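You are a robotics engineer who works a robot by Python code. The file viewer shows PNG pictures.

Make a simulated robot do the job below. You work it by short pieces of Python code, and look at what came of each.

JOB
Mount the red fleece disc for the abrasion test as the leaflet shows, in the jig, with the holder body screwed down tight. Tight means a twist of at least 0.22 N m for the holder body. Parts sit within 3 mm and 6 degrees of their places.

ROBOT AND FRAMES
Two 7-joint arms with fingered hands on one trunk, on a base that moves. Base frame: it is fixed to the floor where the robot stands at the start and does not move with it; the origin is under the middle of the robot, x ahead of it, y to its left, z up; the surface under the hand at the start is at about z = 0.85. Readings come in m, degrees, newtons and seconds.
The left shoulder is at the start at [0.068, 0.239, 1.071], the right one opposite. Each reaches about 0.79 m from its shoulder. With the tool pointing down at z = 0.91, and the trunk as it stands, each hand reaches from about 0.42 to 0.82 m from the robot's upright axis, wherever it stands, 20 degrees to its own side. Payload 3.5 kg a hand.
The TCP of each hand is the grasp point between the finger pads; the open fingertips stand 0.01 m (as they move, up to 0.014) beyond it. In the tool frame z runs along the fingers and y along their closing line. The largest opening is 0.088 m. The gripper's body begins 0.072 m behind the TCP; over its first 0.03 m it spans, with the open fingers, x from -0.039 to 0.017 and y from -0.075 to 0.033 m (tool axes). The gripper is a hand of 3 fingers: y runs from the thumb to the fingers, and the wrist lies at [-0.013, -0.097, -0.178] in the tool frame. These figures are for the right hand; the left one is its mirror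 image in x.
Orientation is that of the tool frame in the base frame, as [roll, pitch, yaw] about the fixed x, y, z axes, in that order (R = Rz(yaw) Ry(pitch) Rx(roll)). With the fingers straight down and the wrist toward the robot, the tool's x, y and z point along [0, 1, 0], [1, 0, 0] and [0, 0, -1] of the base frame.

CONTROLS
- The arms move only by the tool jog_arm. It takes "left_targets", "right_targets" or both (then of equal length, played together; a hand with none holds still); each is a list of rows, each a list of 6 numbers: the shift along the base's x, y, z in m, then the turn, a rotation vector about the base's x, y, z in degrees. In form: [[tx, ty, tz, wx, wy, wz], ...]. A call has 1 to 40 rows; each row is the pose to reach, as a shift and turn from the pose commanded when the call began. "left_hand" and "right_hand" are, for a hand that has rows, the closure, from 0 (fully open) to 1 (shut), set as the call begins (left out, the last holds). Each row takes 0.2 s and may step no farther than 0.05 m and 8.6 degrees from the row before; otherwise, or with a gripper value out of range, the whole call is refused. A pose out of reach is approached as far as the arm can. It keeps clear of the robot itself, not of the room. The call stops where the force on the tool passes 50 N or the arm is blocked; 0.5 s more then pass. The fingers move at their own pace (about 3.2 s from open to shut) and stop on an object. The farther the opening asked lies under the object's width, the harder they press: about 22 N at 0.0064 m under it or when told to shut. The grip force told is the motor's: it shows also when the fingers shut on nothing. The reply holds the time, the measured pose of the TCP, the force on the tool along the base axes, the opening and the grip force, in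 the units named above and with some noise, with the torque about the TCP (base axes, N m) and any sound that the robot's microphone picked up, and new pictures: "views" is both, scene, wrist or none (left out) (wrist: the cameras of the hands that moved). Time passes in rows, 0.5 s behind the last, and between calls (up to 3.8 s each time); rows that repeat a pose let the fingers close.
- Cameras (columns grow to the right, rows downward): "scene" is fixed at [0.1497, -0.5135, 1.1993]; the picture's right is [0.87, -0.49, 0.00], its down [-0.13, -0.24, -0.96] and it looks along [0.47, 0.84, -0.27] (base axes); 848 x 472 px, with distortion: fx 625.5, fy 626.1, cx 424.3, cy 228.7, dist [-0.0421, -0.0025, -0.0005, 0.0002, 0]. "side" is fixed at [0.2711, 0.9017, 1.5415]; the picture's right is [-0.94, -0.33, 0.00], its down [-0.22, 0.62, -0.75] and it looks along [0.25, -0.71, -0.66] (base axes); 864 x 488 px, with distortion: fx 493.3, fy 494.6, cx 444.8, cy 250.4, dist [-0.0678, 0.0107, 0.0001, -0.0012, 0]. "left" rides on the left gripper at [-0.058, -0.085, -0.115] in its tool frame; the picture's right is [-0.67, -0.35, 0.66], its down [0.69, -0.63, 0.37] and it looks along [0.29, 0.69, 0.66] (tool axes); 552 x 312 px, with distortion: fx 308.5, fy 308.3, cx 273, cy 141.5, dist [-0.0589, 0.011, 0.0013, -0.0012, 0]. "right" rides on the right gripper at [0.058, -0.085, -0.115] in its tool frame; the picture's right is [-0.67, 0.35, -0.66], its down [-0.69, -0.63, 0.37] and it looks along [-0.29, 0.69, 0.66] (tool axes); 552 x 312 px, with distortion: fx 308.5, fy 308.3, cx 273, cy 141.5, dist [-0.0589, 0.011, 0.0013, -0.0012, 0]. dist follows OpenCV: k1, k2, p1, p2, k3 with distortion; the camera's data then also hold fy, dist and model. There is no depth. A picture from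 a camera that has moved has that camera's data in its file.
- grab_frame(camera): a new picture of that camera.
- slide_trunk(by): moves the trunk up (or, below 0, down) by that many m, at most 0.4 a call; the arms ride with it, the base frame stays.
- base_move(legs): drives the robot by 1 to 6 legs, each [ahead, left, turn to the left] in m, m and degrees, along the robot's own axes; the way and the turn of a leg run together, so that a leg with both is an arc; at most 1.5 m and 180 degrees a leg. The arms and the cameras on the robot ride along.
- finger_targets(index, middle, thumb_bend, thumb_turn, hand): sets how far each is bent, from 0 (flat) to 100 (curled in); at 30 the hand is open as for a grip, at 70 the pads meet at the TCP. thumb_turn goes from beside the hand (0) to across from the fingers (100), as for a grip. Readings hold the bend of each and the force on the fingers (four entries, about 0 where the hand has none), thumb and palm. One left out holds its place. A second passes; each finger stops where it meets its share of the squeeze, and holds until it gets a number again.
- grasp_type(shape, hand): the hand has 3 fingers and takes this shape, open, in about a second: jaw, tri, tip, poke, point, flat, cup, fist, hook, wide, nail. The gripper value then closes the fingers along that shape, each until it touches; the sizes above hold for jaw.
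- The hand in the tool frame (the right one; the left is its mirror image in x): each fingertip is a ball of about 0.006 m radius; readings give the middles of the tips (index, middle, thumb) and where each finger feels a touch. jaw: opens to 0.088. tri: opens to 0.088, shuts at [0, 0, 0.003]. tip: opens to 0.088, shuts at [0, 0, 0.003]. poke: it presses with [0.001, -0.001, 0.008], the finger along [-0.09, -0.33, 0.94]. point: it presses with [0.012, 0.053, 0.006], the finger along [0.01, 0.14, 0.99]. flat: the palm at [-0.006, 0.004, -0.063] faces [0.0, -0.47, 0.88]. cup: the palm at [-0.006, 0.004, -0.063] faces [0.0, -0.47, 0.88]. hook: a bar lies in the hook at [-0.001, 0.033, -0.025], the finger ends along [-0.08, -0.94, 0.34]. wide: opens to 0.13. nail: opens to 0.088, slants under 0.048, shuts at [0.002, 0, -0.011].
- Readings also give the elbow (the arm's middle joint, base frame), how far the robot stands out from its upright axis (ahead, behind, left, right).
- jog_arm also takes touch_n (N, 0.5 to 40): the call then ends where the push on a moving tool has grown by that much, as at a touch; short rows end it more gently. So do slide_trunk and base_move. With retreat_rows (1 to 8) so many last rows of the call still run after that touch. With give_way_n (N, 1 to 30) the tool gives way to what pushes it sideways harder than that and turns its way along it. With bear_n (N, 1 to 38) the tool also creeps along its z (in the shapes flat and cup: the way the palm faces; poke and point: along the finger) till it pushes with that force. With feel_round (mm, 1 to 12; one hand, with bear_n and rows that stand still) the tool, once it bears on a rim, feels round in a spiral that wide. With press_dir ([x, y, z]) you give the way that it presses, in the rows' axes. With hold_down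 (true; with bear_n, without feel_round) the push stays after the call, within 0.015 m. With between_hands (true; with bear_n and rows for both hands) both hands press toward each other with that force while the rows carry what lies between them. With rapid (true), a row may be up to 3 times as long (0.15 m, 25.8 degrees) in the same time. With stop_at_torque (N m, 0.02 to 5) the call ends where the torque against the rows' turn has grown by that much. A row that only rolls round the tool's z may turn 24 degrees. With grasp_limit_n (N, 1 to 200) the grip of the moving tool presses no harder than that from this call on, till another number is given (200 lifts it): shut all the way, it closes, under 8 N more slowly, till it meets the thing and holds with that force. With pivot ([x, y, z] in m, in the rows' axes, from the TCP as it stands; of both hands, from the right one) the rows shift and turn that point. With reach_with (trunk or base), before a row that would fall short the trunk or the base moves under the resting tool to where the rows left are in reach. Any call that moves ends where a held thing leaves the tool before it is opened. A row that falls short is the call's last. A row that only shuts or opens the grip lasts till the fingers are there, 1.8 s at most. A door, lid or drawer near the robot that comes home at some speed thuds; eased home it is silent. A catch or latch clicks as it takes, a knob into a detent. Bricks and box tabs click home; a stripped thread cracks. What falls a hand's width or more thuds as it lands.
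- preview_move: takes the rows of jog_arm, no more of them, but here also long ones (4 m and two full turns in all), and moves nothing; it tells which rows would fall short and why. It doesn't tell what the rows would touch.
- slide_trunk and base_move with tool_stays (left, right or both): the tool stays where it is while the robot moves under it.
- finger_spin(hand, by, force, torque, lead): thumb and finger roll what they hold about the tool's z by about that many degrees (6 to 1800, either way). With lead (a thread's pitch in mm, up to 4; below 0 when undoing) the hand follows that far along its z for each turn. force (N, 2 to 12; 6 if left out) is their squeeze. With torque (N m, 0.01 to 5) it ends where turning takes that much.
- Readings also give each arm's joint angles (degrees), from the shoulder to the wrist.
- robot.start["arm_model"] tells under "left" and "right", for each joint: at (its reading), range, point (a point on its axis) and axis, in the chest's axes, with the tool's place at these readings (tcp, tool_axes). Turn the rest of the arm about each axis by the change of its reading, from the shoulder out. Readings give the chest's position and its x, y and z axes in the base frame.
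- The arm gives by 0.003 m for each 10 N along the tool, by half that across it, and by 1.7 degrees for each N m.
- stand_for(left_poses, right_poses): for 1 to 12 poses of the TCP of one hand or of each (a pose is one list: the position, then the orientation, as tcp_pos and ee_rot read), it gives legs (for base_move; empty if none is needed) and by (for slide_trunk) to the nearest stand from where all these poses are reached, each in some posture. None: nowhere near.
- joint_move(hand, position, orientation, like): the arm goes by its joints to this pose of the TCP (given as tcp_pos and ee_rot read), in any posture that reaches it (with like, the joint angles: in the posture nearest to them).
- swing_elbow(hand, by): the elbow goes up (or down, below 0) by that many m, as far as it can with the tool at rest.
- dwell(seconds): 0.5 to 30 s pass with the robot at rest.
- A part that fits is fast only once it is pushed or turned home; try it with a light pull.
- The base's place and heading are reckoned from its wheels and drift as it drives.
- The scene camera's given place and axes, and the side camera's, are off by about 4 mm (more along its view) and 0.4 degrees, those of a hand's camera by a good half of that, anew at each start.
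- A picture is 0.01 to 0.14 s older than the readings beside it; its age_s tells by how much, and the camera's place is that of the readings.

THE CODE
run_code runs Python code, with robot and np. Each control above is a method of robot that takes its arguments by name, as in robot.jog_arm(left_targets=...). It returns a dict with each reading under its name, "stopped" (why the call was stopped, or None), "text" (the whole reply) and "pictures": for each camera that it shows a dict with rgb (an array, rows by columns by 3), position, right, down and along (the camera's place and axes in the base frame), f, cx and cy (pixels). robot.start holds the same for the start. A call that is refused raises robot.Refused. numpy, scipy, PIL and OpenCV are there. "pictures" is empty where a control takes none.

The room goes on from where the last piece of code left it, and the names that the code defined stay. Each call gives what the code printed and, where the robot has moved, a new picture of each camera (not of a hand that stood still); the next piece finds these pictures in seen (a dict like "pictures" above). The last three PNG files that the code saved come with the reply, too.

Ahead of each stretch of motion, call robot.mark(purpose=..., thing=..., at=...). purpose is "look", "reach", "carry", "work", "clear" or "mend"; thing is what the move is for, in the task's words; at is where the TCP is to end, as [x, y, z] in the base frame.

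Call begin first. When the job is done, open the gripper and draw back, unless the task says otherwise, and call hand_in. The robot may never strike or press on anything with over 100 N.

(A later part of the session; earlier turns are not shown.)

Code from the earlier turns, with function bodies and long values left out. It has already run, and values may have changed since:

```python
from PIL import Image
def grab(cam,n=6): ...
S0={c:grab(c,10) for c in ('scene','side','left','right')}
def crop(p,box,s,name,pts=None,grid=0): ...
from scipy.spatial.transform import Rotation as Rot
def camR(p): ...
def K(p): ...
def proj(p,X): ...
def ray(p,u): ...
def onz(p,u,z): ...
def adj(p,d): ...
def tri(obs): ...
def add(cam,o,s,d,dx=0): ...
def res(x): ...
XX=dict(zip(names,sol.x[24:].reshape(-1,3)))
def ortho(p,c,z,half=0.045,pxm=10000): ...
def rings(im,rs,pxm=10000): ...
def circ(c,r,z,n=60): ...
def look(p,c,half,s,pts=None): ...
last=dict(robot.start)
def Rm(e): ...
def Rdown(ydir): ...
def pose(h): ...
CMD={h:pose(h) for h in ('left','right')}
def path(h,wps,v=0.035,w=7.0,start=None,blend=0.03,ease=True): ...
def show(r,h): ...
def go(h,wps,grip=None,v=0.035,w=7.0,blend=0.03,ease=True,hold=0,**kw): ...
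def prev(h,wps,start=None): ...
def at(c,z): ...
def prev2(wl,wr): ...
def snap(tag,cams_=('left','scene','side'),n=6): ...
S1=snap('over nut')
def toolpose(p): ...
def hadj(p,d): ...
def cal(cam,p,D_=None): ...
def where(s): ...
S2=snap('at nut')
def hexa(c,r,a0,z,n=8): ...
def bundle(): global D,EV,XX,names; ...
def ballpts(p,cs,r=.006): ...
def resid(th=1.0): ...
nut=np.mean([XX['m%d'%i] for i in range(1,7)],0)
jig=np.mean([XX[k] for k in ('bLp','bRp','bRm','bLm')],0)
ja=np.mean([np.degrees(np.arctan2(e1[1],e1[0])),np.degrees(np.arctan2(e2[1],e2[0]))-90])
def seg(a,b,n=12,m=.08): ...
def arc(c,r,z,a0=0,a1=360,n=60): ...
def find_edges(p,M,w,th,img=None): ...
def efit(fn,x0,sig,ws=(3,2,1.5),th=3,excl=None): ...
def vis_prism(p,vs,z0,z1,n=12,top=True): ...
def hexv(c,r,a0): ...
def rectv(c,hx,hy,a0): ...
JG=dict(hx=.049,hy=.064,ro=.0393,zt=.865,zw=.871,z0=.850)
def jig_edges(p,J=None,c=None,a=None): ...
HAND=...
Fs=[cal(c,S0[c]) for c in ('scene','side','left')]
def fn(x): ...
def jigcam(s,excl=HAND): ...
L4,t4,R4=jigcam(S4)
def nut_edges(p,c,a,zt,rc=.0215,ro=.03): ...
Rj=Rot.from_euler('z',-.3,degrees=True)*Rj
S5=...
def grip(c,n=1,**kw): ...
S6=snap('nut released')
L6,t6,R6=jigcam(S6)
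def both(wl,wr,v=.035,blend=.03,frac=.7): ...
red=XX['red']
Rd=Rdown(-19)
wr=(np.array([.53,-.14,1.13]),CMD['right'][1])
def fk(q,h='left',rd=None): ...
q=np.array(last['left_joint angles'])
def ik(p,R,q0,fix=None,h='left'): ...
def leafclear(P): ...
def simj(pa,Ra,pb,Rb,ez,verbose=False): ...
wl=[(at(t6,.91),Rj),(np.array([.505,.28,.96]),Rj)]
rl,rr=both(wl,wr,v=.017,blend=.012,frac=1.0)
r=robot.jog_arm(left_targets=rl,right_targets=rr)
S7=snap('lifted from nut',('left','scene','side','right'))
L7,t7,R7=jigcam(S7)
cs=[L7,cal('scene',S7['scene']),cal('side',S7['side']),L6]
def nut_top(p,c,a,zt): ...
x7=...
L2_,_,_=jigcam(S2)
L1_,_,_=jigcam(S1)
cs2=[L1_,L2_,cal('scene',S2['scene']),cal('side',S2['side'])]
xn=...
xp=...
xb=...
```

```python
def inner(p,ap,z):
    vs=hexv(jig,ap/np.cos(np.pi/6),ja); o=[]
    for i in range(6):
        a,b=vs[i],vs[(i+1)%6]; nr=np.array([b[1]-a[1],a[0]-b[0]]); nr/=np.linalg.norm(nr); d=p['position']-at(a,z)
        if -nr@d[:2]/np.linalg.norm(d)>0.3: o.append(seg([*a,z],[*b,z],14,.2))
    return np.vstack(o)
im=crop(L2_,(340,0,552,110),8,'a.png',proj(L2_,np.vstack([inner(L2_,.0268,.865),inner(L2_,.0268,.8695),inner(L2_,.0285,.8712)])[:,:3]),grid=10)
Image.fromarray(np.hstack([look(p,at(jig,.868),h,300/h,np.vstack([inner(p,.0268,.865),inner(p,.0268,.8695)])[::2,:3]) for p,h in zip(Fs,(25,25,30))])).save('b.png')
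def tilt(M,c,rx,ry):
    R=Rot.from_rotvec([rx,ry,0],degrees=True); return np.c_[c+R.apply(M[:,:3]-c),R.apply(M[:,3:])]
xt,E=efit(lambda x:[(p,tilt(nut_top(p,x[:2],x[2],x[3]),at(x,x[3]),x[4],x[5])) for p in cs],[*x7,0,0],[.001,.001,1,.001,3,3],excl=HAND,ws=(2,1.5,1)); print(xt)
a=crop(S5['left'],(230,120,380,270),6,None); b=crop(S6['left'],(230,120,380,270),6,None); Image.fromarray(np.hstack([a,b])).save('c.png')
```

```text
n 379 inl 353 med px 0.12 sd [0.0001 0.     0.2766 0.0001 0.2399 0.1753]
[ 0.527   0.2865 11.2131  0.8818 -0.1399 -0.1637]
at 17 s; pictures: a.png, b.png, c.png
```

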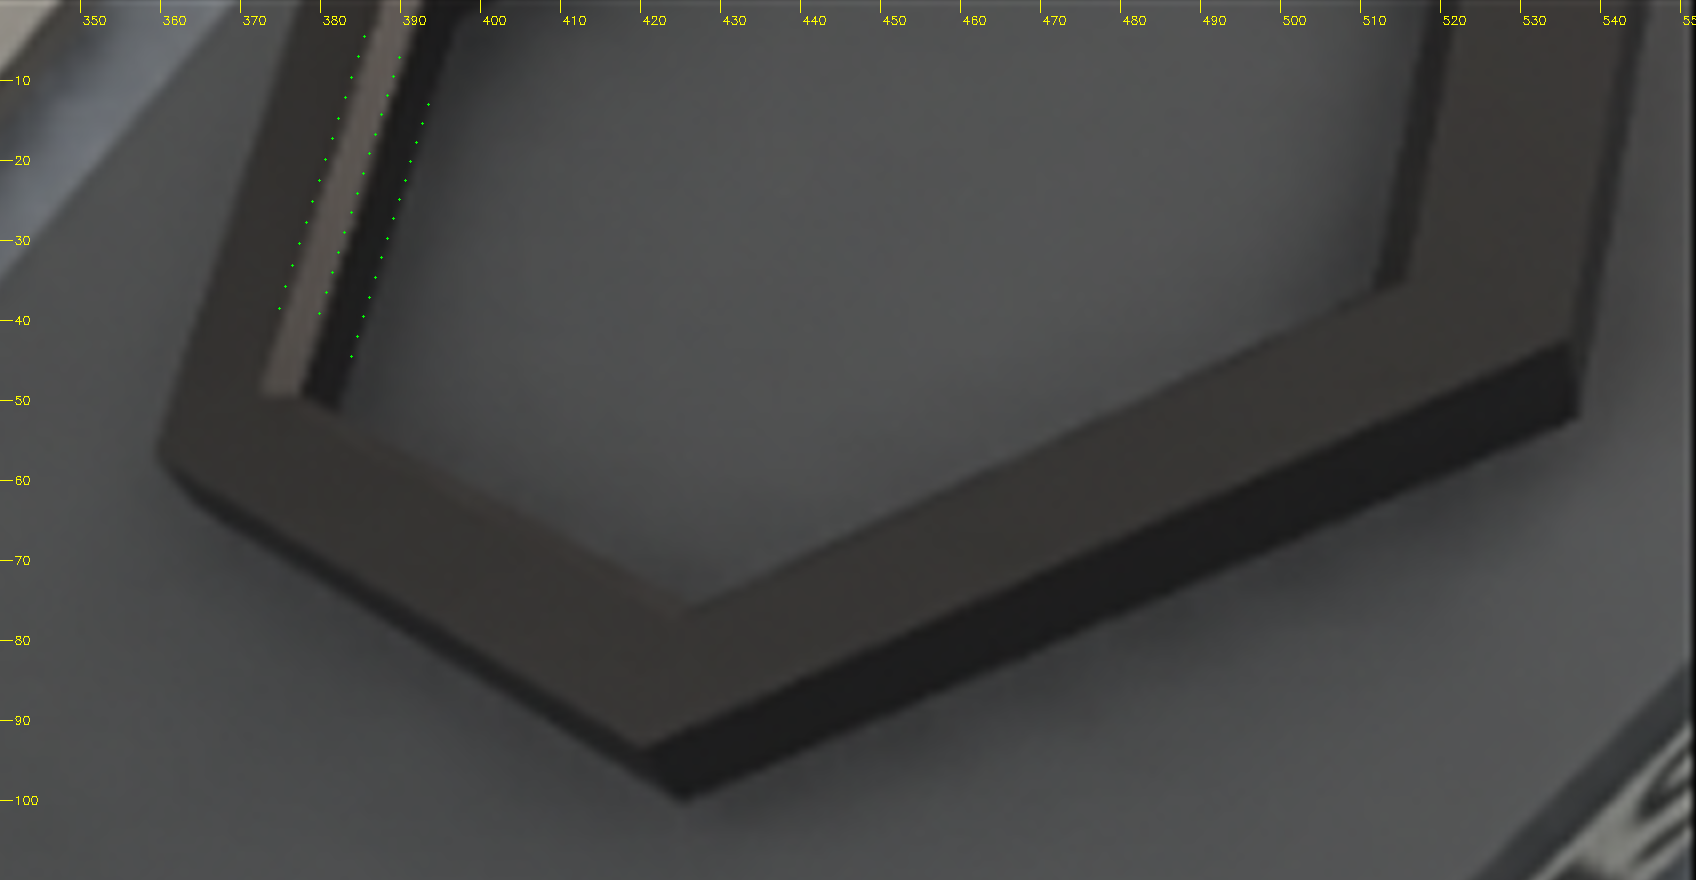

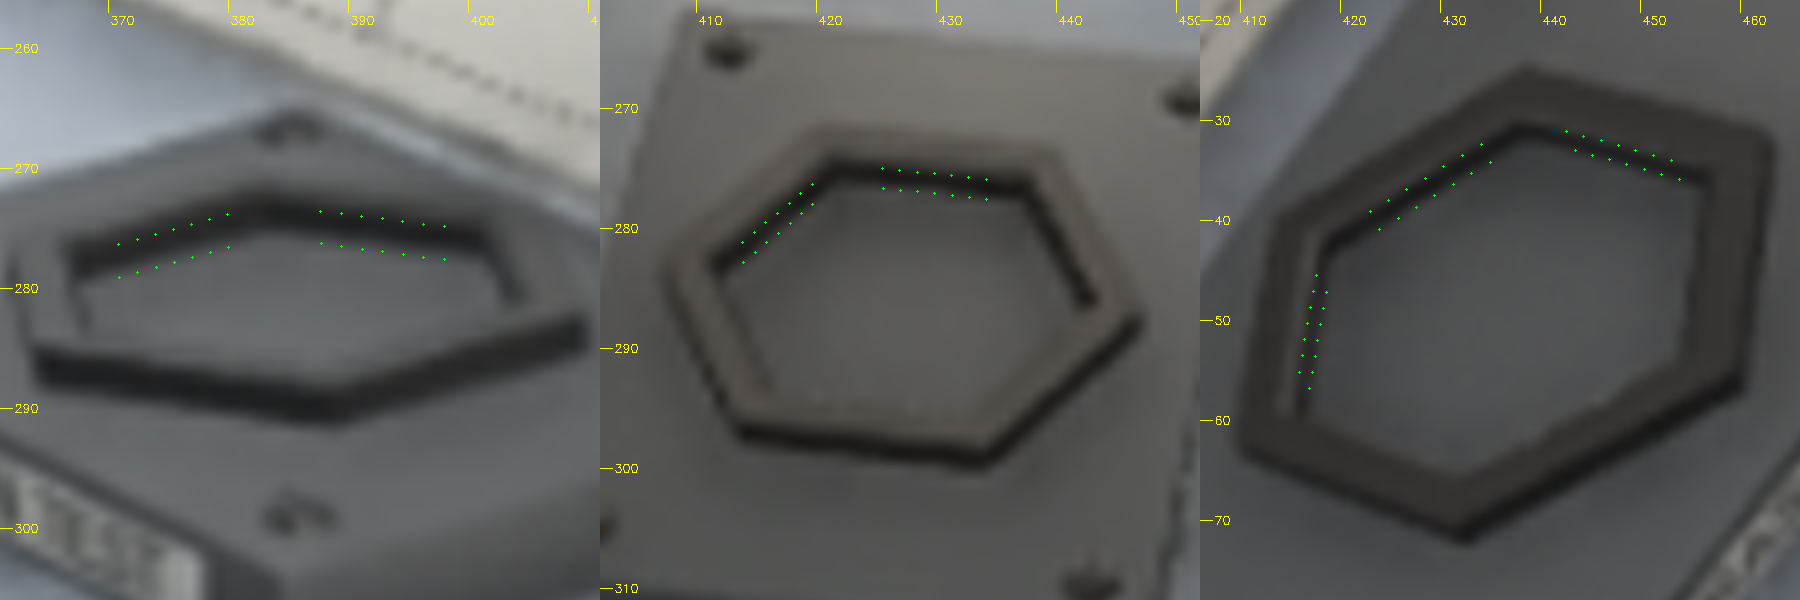

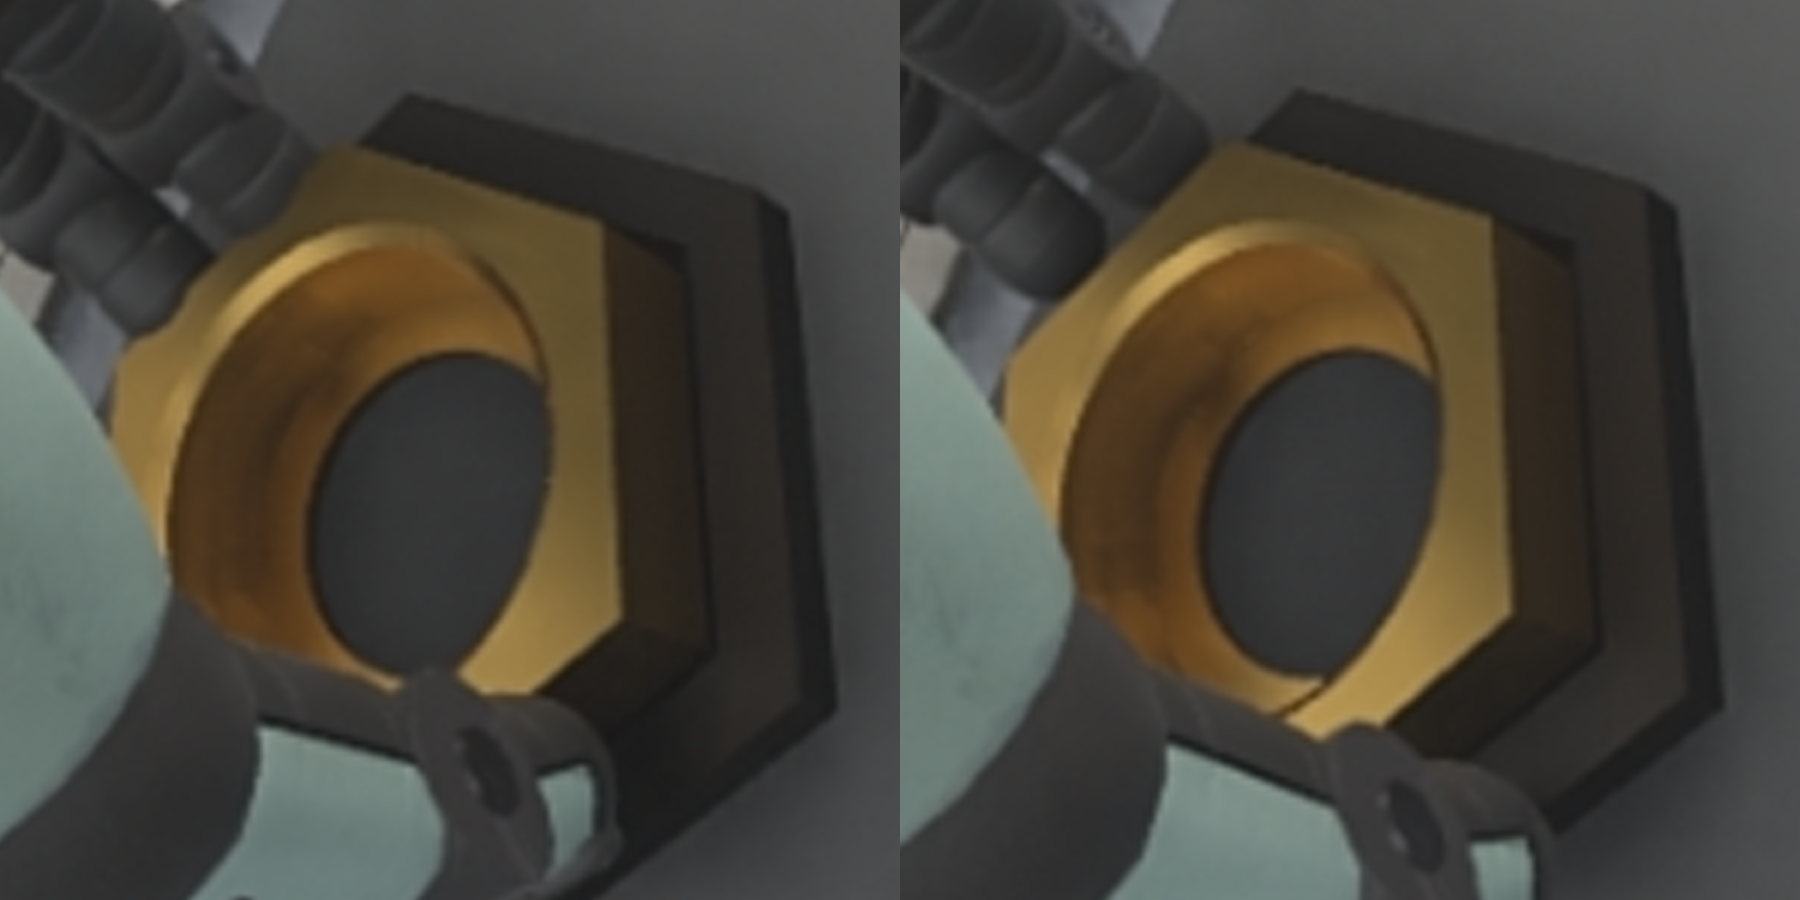

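```python
NC=np.array([.527,.2865,.8818])
robot.mark(purpose='reach',thing='red fleece disc',at=at(red,.874).tolist())
Rd=Rdown(-15)
pr_=at(red,.945)-Rd.apply([.0015,0,0])
qb=simj(t7,Rj,pr_,Rd,1.17)
r=robot.joint_move(hand='left',position=pr_.tolist(),orientation=[180,0,75],like=qb.tolist()); last.update(r); show(r,'left')
CMD['left']=(pr_,Rd)
S8=snap('over red'); where(S8)
L8=cal('left',S8['left'])
crop(L8,(200,0,552,312),4,'a.png',proj(L8,np.vstack([circ(XX[k],.019,XX[k][2]) for k in ('red','green','yel')])),grid=10)
```

```text
[0.5038 0.2791 0.9601] [0.5289 0.0538 0.945 ] 1.17 [-35. 125.  48. 115. 106. -46.  43.] [112.  57. -86. 115.  89. -79.  99.] leaf 0.064 zmin 0.92 len 0.437
t 21.3 stopped None
   tcp_pos [0.5279, 0.053, 0.9456]
   ee_rot [-179.9, 0.4, 75.1]
   wrist_force [0.1, 0.1, -0.3]
   wrist_torque [0.01, -0.02, 0.01]
   width 0.06
   finger_force 0.1
   bend [43.0, 43.0, 43.0, 99.0]
   finger forces [0.0, 0.0, 0.0, 0.0, 0.0, 0.0]
   fingertips [[-0.0054, 0.0352, 0.0031], [0.0086, 0.0369, 0.0029], [-0.0009, -0.0376, 0.003]]
   joint angles [111.9, 56.8, -85.1, 115.7, 89.7, -79.8, 99.4]
   elbow [0.3615, 0.365, 1.1718]
   ['chest position: [0.0444, -0.0005, 1.0732]']
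cam in tool [-0.0566 -0.0852 -0.1143] [[-0.6685, -0.3492, 0.6566], [0.6863, -0.6297, 0.3639], [0.2864, 0.6939, 0.6607]]
true [0.5282 0.0546 0.9451] [-179.9268    0.2361   75.0421] err mm [-0.7  0.8  0.1]
at 21 s; pictures: scene, left, side, a.png
```

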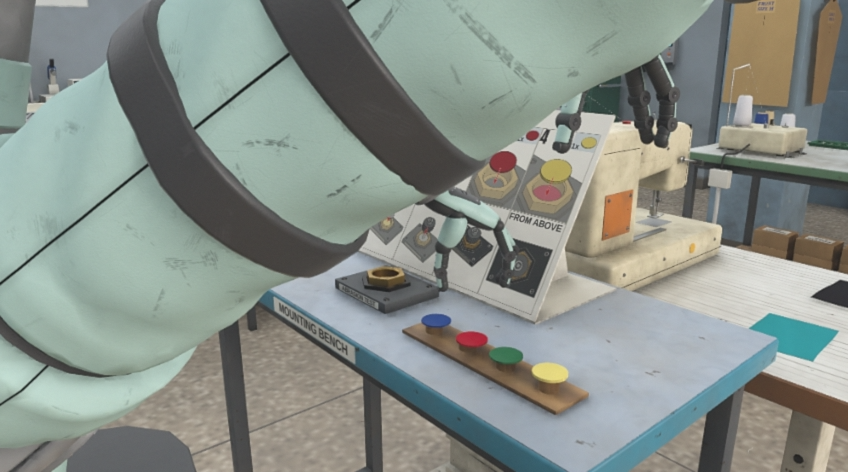

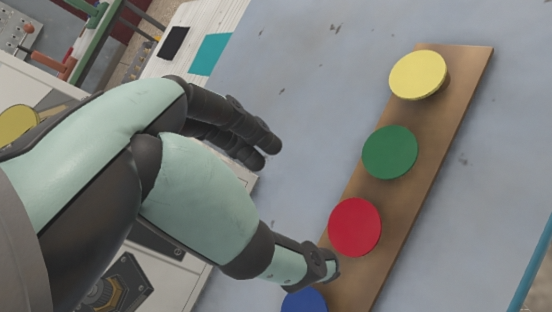

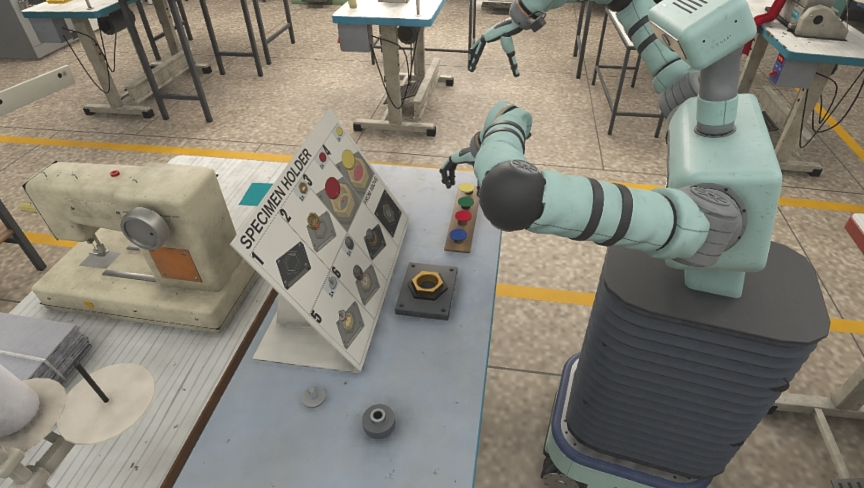

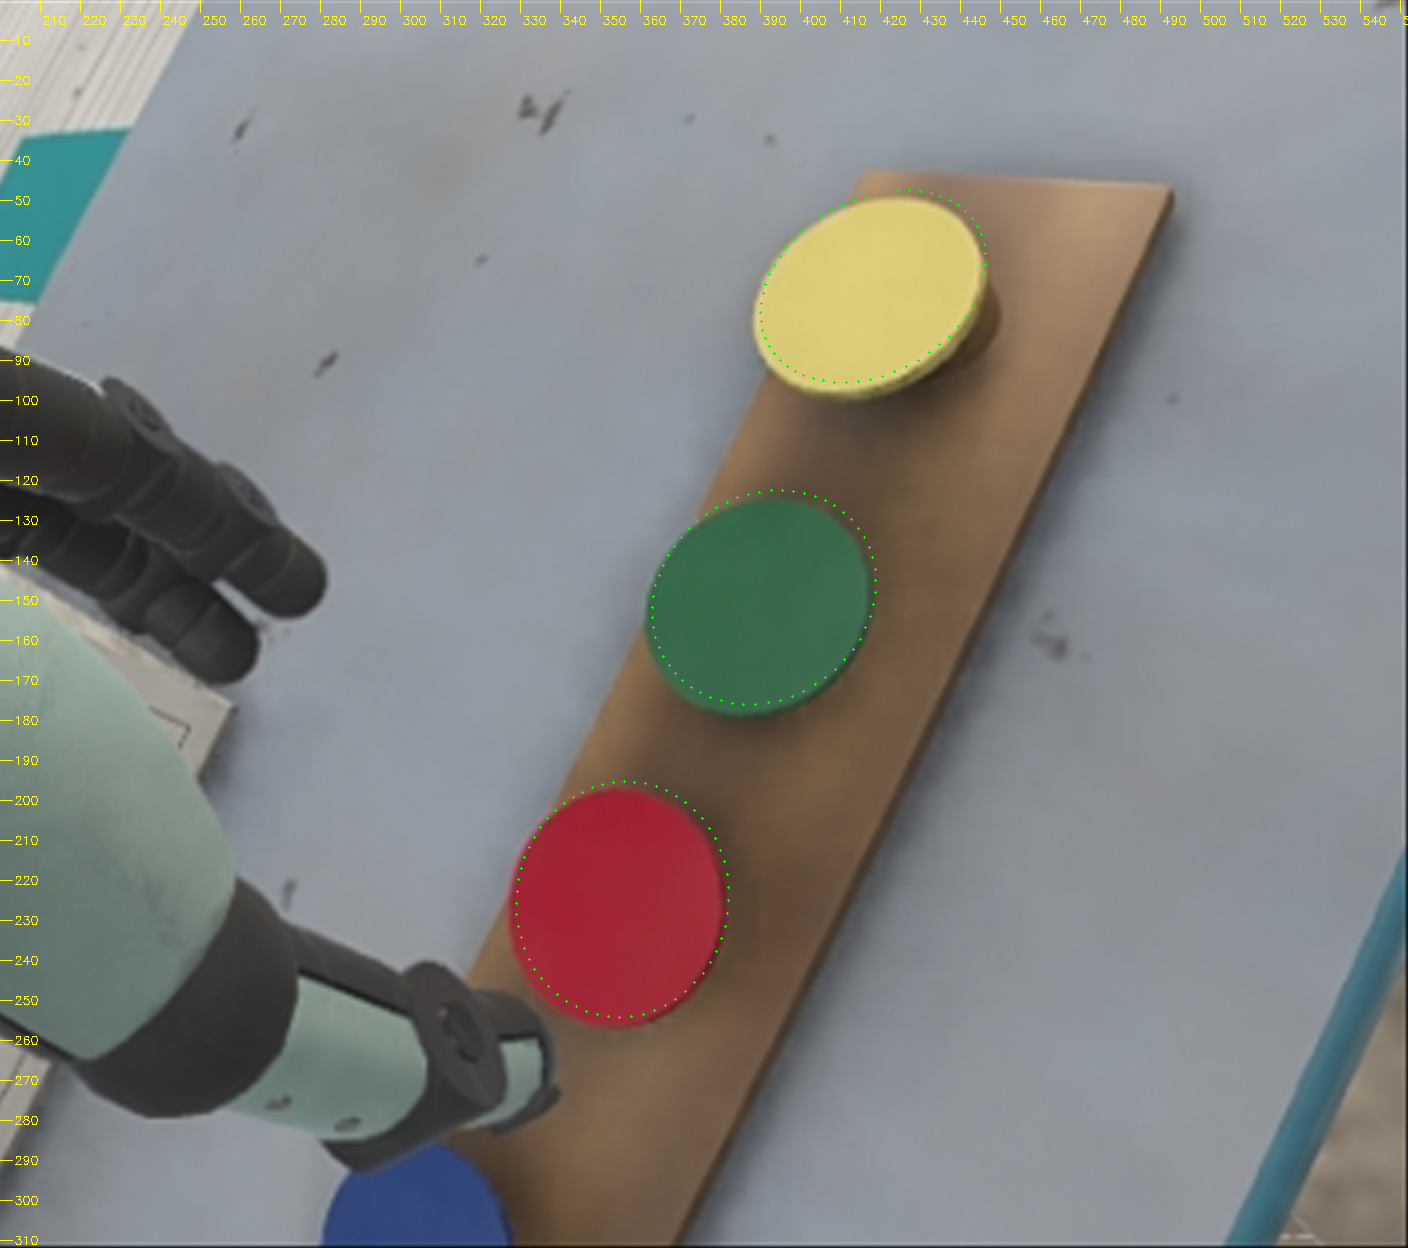

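```python
def chroma(p,w):
    q=dict(p); a=p['rgb'].astype(float)@np.array(w,float); q['rgb']=np.repeat(a[...,None],3,2); return q
CW={'red':(1,-1,0),'green':(-1,1,0),'yel':(.5,.5,-1),'blue':(-1,0,1)}
TH={'red':.0016,'green':.0016,'blue':.0016,'yel':.003}
def disc_sil(p,c,r,th,rx=0,ry=0):
    a=np.degrees(np.arctan2(*(p['position']-c)[1::-1]))
    M=np.vstack([arc(c,r,c[2],a+90,a+270,36),arc(c,r,c[2]-th,a-90,a+90,36)])
    return tilt(M,c,rx,ry) if (rx or ry) else M
DP={}
for k in CW:
    ps=[chroma(cal('scene',S0['scene']),CW[k]),chroma(cal('side',S0['side']),CW[k]),chroma(cal('right',S0['right']),CW[k])]
    x,E=efit(lambda x:[(p,disc_sil(p,x[:3],x[3],x[4])) for p in ps],[*XX[k],.019,TH[k]],[.001]*3+[.0003,.0005],ws=(2,1.5)); print(k,x); DP[k]=x
def disccam(s,ks,excl=HAND):
    p=cal('left',s['left']); pk={k:chroma(p,CW[k]) for k in ks}
    x,E=efit(lambda x:[(adj(pk[k],x),disc_sil(p,DP[k][:3],.019,DP[k][4])) for k in ks],np.zeros(6),[.001]*3+[.002]*3,excl=excl,ws=(5,2,1.5))
    t,R=toolpose(adj(s['left'],x)); print('cam corr',(x*1000).round(1),'tcp',t); return adj(p,x),t,R
L8,t8,R8=disccam(S8,('red','green','yel','blue'))
```

```text
n 216 inl 205 med px 0.17 sd [0.0001 0.0001 0.0002 0.0001 0.0002]
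red [0.53   0.0551 0.8717 0.019  0.0012]
n 216 inl 208 med px 0.16 sd [0.0001 0.0001 0.0002 0.0001 0.0002]
green [0.541  0.0013 0.8715 0.0189 0.0013]
n 208 inl 191 med px 0.24 sd [0.0001 0.0001 0.0002 0.0001 0.0003]
yel [ 0.5579 -0.0546  0.873   0.0188  0.0029]
n 216 inl 203 med px 0.11 sd [0.0001 0.0001 0.0002 0.0001 0.0002]
blue [0.5197 0.122  0.8714 0.019  0.0014]
n 231 inl 214 med px 0.15 sd [0.0003 0.0003 0.0003 0.0013 0.0017 0.001 ]
cam corr [ 0.6 -1.4 -0.1 -1.9 -0.3 -1.3] tcp [0.5289 0.0528 0.9449]
at 21 s; pictures: none, as the robot has not moved
```

```python
red=DP['red'][:3]; yel=DP['yel'][:3]
gr=at(red,.8746)-Rd.apply([.0015,-.0005,0])
c=CMD['left'][0]+(gr-t8); print(gr,c)
r=go('left',[(c+[0,0,.025],Rd),(c,Rd)],v=.018,blend=.01)
S9=snap('at red'); where(S9); L9,t9,R9=disccam(S9,('red','green','yel')); print((gr-t9)*1000)
TN=np.array([[-.005,.0357,.0032],[.009,.0363,.0035],[0,-.037,.003]])
tips=t9+TN@R9.T
Sc=cal('scene',S9['scene'])
Image.fromarray(np.hstack([look(Sc,t9,45,10,np.vstack([ballpts(Sc,tips),circ(red,.019,red[2])])),look(L9,t9,90,5,np.vstack([ballpts(L9,tips),circ(red,.019,red[2])]))])).save('a.png')
```

```text
[0.5301 0.0535 0.8746] [0.5301 0.0545 0.8747]
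t 22.9 stopped None
   tcp_pos [0.5305, 0.0543, 0.8741]
   ee_rot [-179.9, 0.4, 75.1]
   wrist_force [0.7, 0.2, 0.5]
   wrist_torque [0.03, 0.04, 0.0]
   width 0.06
   finger_force 0.0
   bend [43.0, 43.0, 43.0, 99.0]
   finger forces [0.0, 0.1, 0.0, 0.1, 0.0, 0.1]
   fingertips [[-0.0054, 0.0352, 0.0031], [0.0086, 0.0369, 0.0029], [-0.0009, -0.0376, 0.003]]
   joint angles [103.3, 53.6, -87.7, 115.4, 77.1, -76.7, 102.8]
   elbow [0.3723, 0.3642, 1.1221]
   ["left joints allow a turn about the tool's z of: [140.0, -90.0]", 'chest position: [0.0444, -0.0005, 1.0732]']
cam in tool [-0.0577 -0.0848 -0.1134] [[-0.669, -0.3492, 0.6561], [0.6857, -0.6306, 0.3636], [0.2868, 0.6931, 0.6613]]
true [0.5308 0.0548 0.8726] [-179.8822    0.2544   75.088 ] err mm [ 0.7  0.3 -2.1]
n 155 inl 113 med px 0.29 sd [0.0002 0.0003 0.0003 0.0015 0.0018 0.0013]
cam corr [ 0.4 -0.9  1.2 -2.4  1.2  0. ] tcp [0.5311 0.0537 0.8736]
[-1.0125 -0.1982  0.9894]
at 23 s; pictures: scene, left, side, a.png
```

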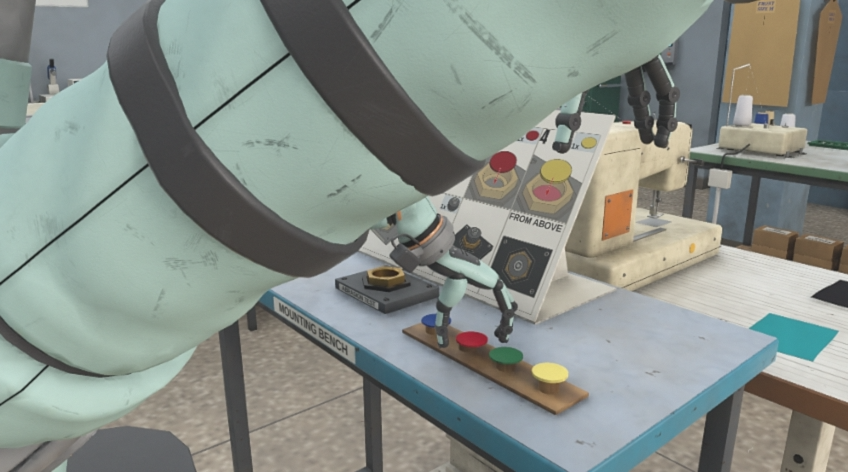

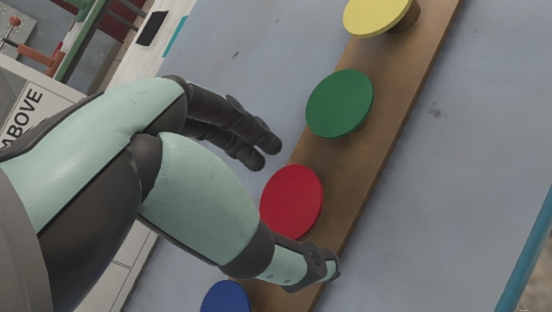

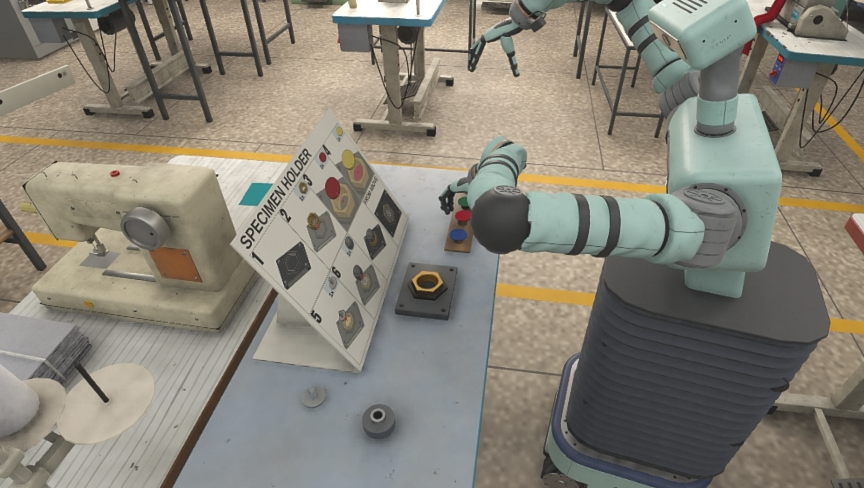

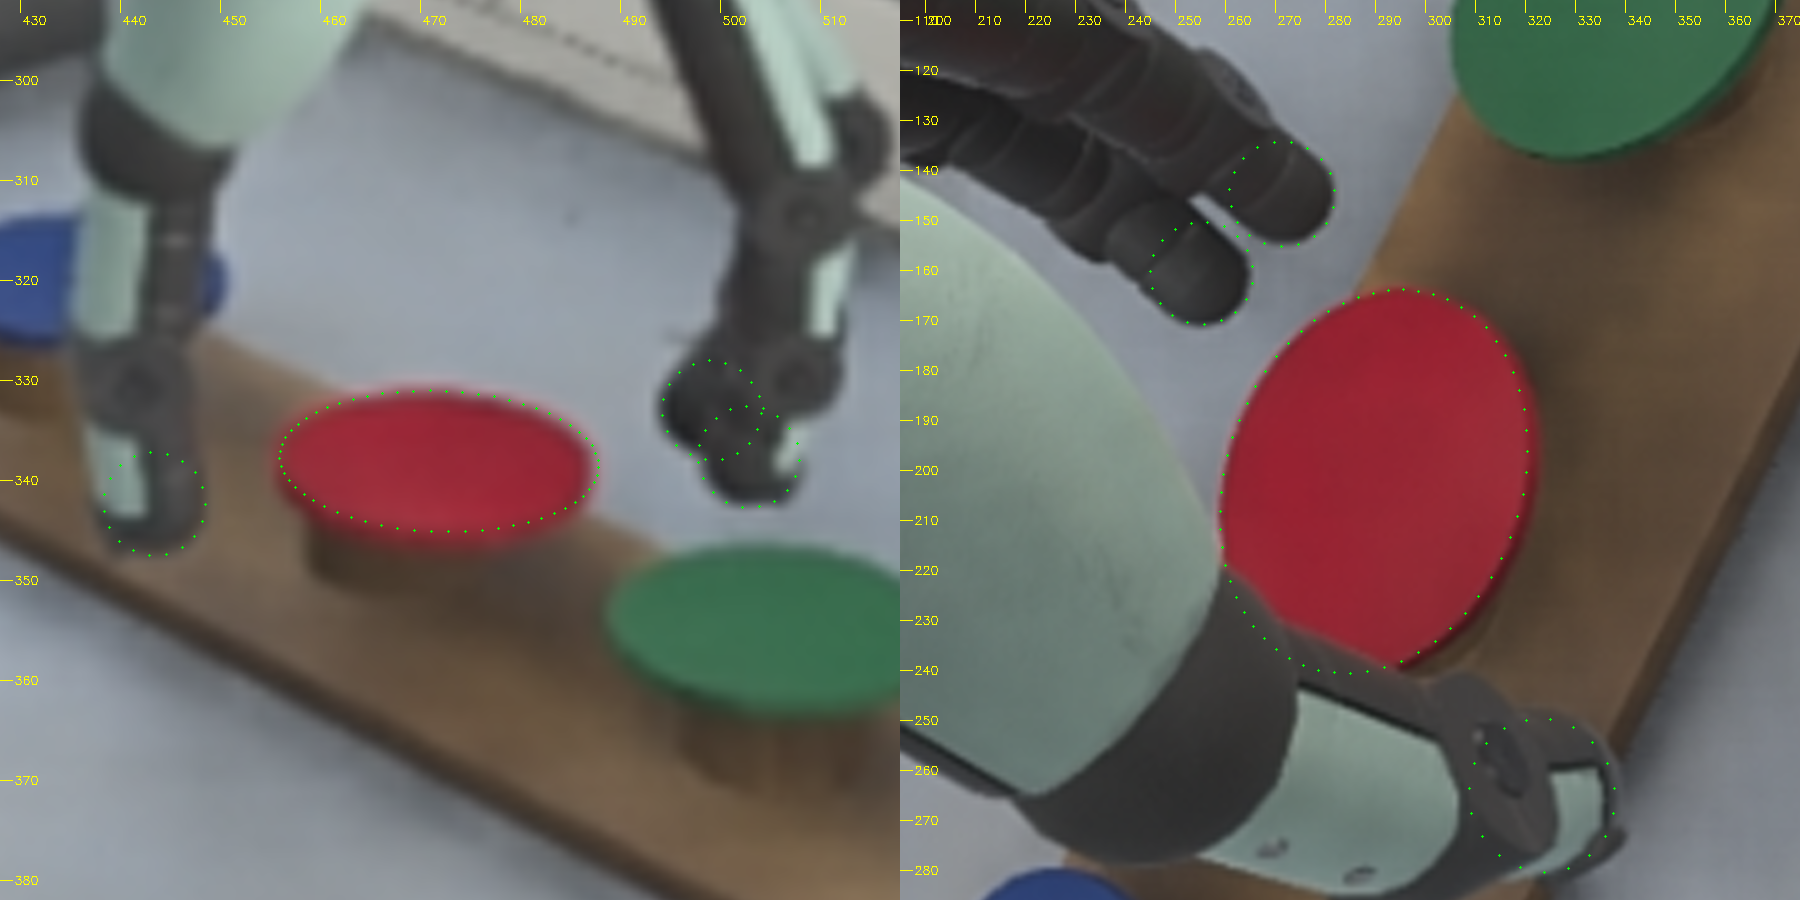

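```python
r=go('left',[(CMD['left'][0]+[-.0008,-.0002,.0008],Rd)],grip=1.0,ease=False,hold=8,grasp_limit_n=4)
S10=snap('red gripped'); where(S10); L10,t10,R10=disccam(S10,('blue','green','yel'))
tips=t10+np.array(last['left_fingertips'])@R10.T
Sc=cal('scene',S10['scene'])
Image.fromarray(np.hstack([look(Sc,t10,45,10,np.vstack([ballpts(Sc,tips),circ(red,.019,red[2])])),look(L10,t10,90,5,np.vstack([ballpts(L10,tips),circ(red,.019,red[2])]))])).save('a.png')
```

```text
t 24.8 stopped None
   tcp_pos [0.5302, 0.0537, 0.8751]
   ee_rot [-179.9, 0.4, 75.1]
   wrist_force [-0.2, 0.4, 1.1]
   wrist_torque [0.06, 0.01, -0.01]
   width 0.0318
   finger_force 3.8
   bend [58.0, 57.0, 55.0, 100.0]
   finger forces [1.9, 1.5, 0.1, 0.0, 3.6, 0.0]
   fingertips [[-0.0044, 0.0197, 0.0027], [0.0092, 0.02, 0.0029], [-0.0005, -0.0249, 0.0026]]
   joint angles [103.5, 53.7, -87.7, 115.7, 77.4, -77.0, 103.0]
   elbow [0.3708, 0.3642, 1.1262]
   ["left joints allow a turn about the tool's z of: [140.0, -90.0]", 'chest position: [0.0443, -0.0005, 1.0732]']
cam in tool [-0.0571 -0.0854 -0.1152] [[-0.6692, -0.3492, 0.6559], [0.6853, -0.6312, 0.3631], [0.2872, 0.6925, 0.6617]]
true [0.53   0.055  0.8753] [-179.844     0.2515   75.1234] err mm [ 0.7  0.7 -0.2]
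n 136 inl 111 med px 0.24 sd [0.0002 0.0003 0.0002 0.0013 0.0017 0.0012]
cam corr [ 0.2 -1.2  0.  -1.9  1.5 -0.5] tcp [0.5301 0.0535 0.8751]
at 25 s; pictures: scene, left, side, a.png
```

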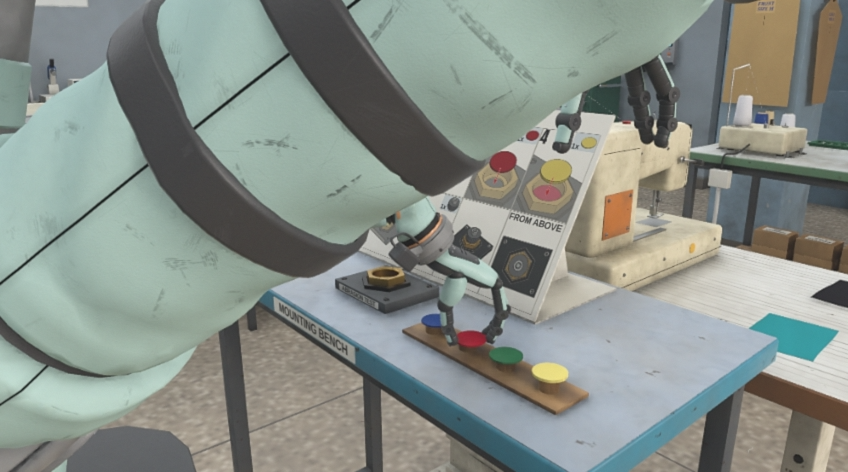

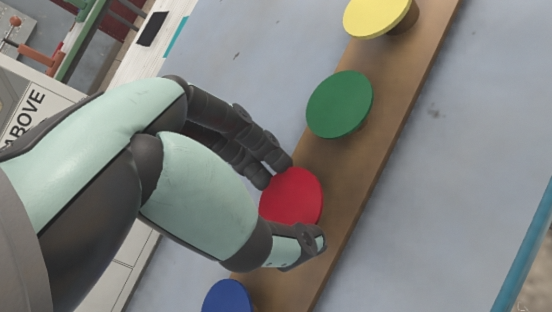

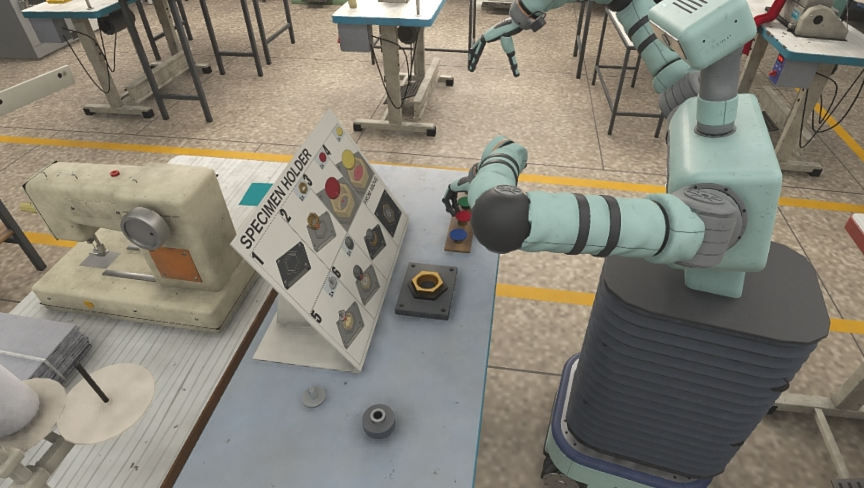

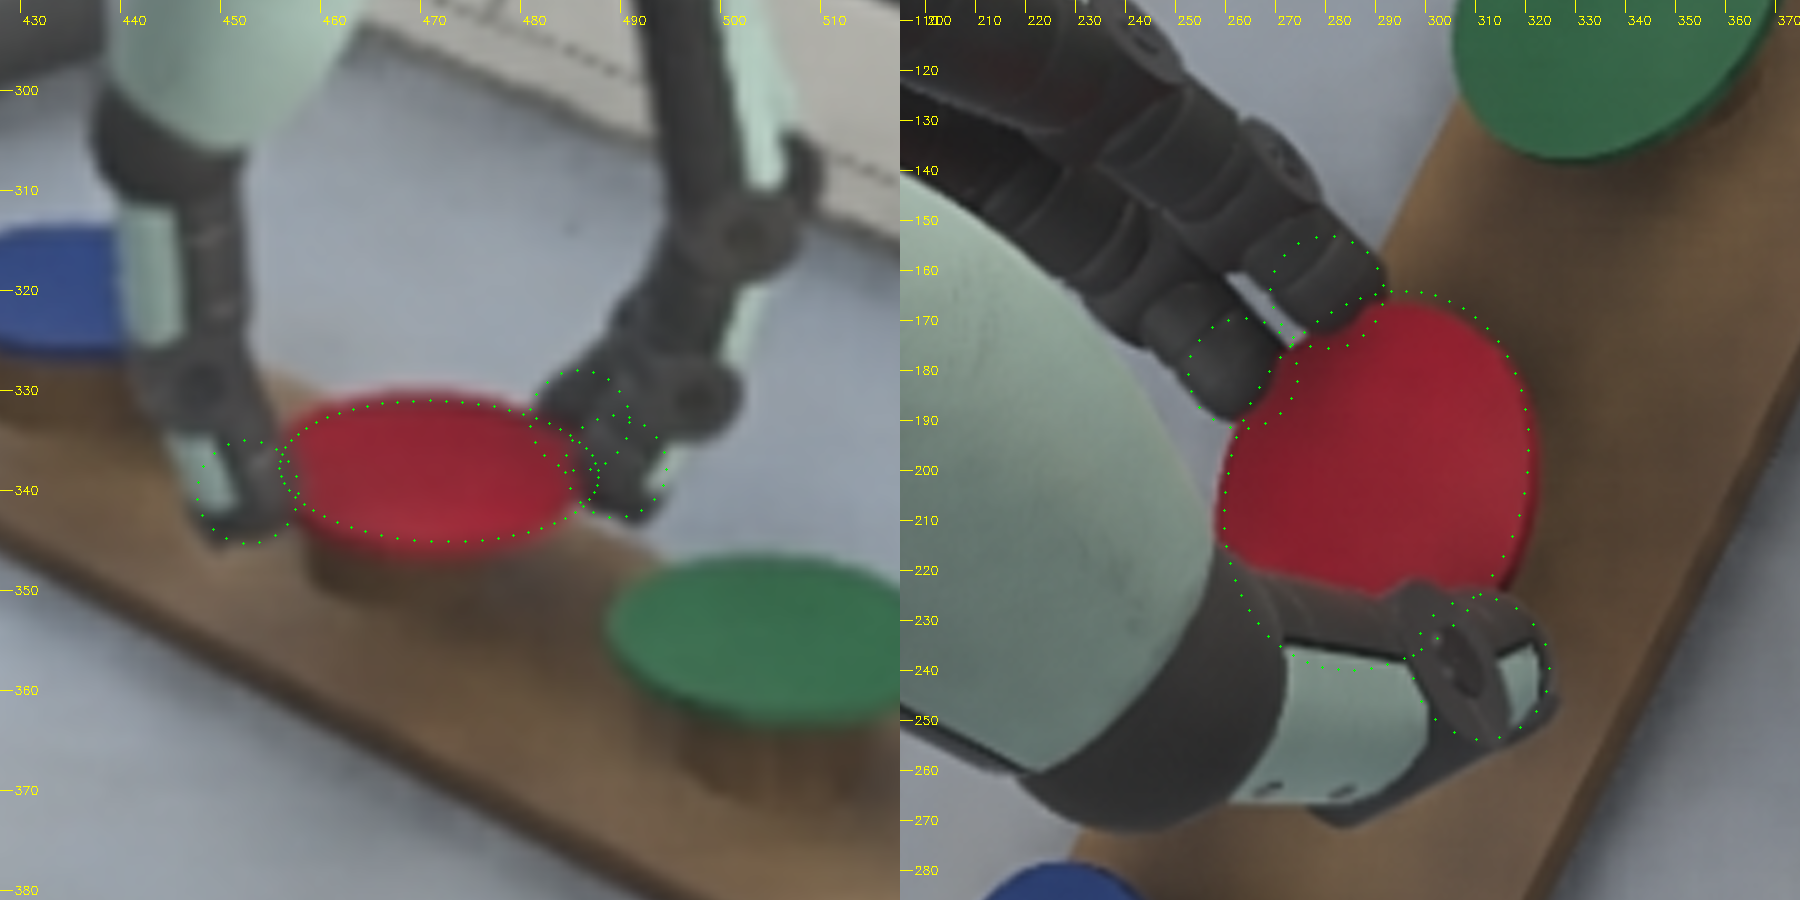

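```python
HD=[(0,60),(190,75),(245,100),(292,160),(290,170),(262,192),(258,217),(298,222),(316,222),(328,245),(285,275),(220,275),(100,312),(0,312)]
def held(s,L,k,c0,tl=True,cams_=('scene',)):
    ps=[chroma(L,CW[k])]+[chroma(cal(c,s[c]),CW[k]) for c in cams_]
    x,E=efit(lambda x:[(p,disc_sil(p,x[:3],.019,DP[k][4],x[3],x[4])) for p in ps],[*c0,1e-3,1e-3],[.0015]*3+[3,3],ws=(4,2,1.5),excl=HD); print('disc',x); return x
xd=held(S10,L10,'red',red); dt=R10.T@(xd[:3]-t10); print(dt)
robot.mark(purpose='carry',thing='red fleece disc',at=at(NC,.892).tolist())
tg=at(NC,.897)-Rd.apply([dt[0],dt[1],0]); p0=CMD['left'][0]
wps=[(p0+[0,0,.04],Rd),(at(tg,.917),Rd),(tg,Rd)]
pr=prev('left',wps); assert 'every row' in pr['text']
r=go('left',wps,v=.024,blend=.02)
S11=snap('red over nut'); where(S11); L11,t11,R11=jigcam(S11,HD)
xd=held(S11,L11,'red',t11+R11@dt,cams_=('scene','side')); print('pred',t11+R11@dt,'off',(NC-xd[:3])*1000)
def three(s,L,c,pts=None,name='a.png'):
    Image.fromarray(np.hstack([look(p,c,h,300/h,pts) for p,h in zip((L,cal('scene',s['scene']),cal('side',s['side'])),(75,30,25))])).save(name)
three(S11,L11,xd[:3],np.vstack([tilt(arc(xd,.019,xd[2]),xd[:3],*xd[3:])[:,:3],nut_top(L11,NC[:2],11.2,NC[2])[::2,:3]]))
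```

```text
n 85 inl 72 med px 0.13 sd [0.0002 0.0001 0.0002 0.4929 0.5733]
disc [ 0.5288  0.0561  0.8718  1.7196 -1.0075]
[ 0.0022 -0.0018  0.0033]
every row is in reach
left fingertips at the last pose, as now bent (base frame): [[0.546, 0.274, 0.894], [0.55, 0.287, 0.894], [0.504, 0.29, 0.895]]
t 25.9 stopped stopped in row 3 (left hand): the held thing left the tool; the commanded pose is now the measured one
   tcp_pos [0.5286, 0.0739, 0.914]
   ee_rot [-180.0, -0.1, 75.1]
   wrist_force [-0.1, 1.0, 0.0]
   wrist_torque [0.01, 0.01, -0.01]
   width 0.0112
   finger_force 0.0
   bend [65.0, 65.0, 64.0, 100.0]
   finger forces [0.0, 0.0, 0.1, 0.1, 0.1, 0.1]
   fingertips [[-0.0052, 0.0116, 0.0036], [0.0091, 0.0114, 0.0041], [0.0008, -0.013, 0.0033]]
   joint angles [107.0, 59.0, -85.7, 118.0, 83.7, -77.9, 99.2]
   elbow [0.3577, 0.3827, 1.1494]
   ["left joints allow a turn about the tool's z of: [130.0, -100.0]", 'chest position: [0.0446, -0.0004, 1.0732]', 'stopped in row 3 (left hand): the held thing left the tool; the commanded pose is now the measured one']
cam in tool [-0.0571 -0.0834 -0.1143] [[-0.67, -0.3498, 0.6547], [0.6853, -0.6305, 0.3645], [0.2853, 0.6929, 0.6622]]
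true [0.5304 0.0744 0.9133] [-179.9506   -0.1425   75.0628] err mm [ 1.8  0.5 -0.7]
numpy/_core/fromnumeric.py:3860: RuntimeWarning: Mean of empty slice.
  return _methods._mean(a, axis=axis, dtype=dtype,
numpy/_core/_methods.py:144: RuntimeWarning: invalid value encountered in scalar divide
  ret = ret.dtype.type(ret / rcount)
n 0 inl 0 med px nan sd [0.0008 0.0008 0.0008 0.002  0.002  0.002 ]
cam corr [0. 0. 0. 0. 0. 0.] tcp [0.5304 0.0744 0.9133]
n 58 inl 36 med px 0.34 sd [0.0003 0.0003 0.0003 1.2841 1.5816]
disc [ 0.5304  0.0756  0.9117  1.3156 -2.5991]
pred [0.5291 0.077  0.91  ] off [ -3.4119 210.9402 -29.8518]
at 26 s; pictures: scene, left, side, a.png
```

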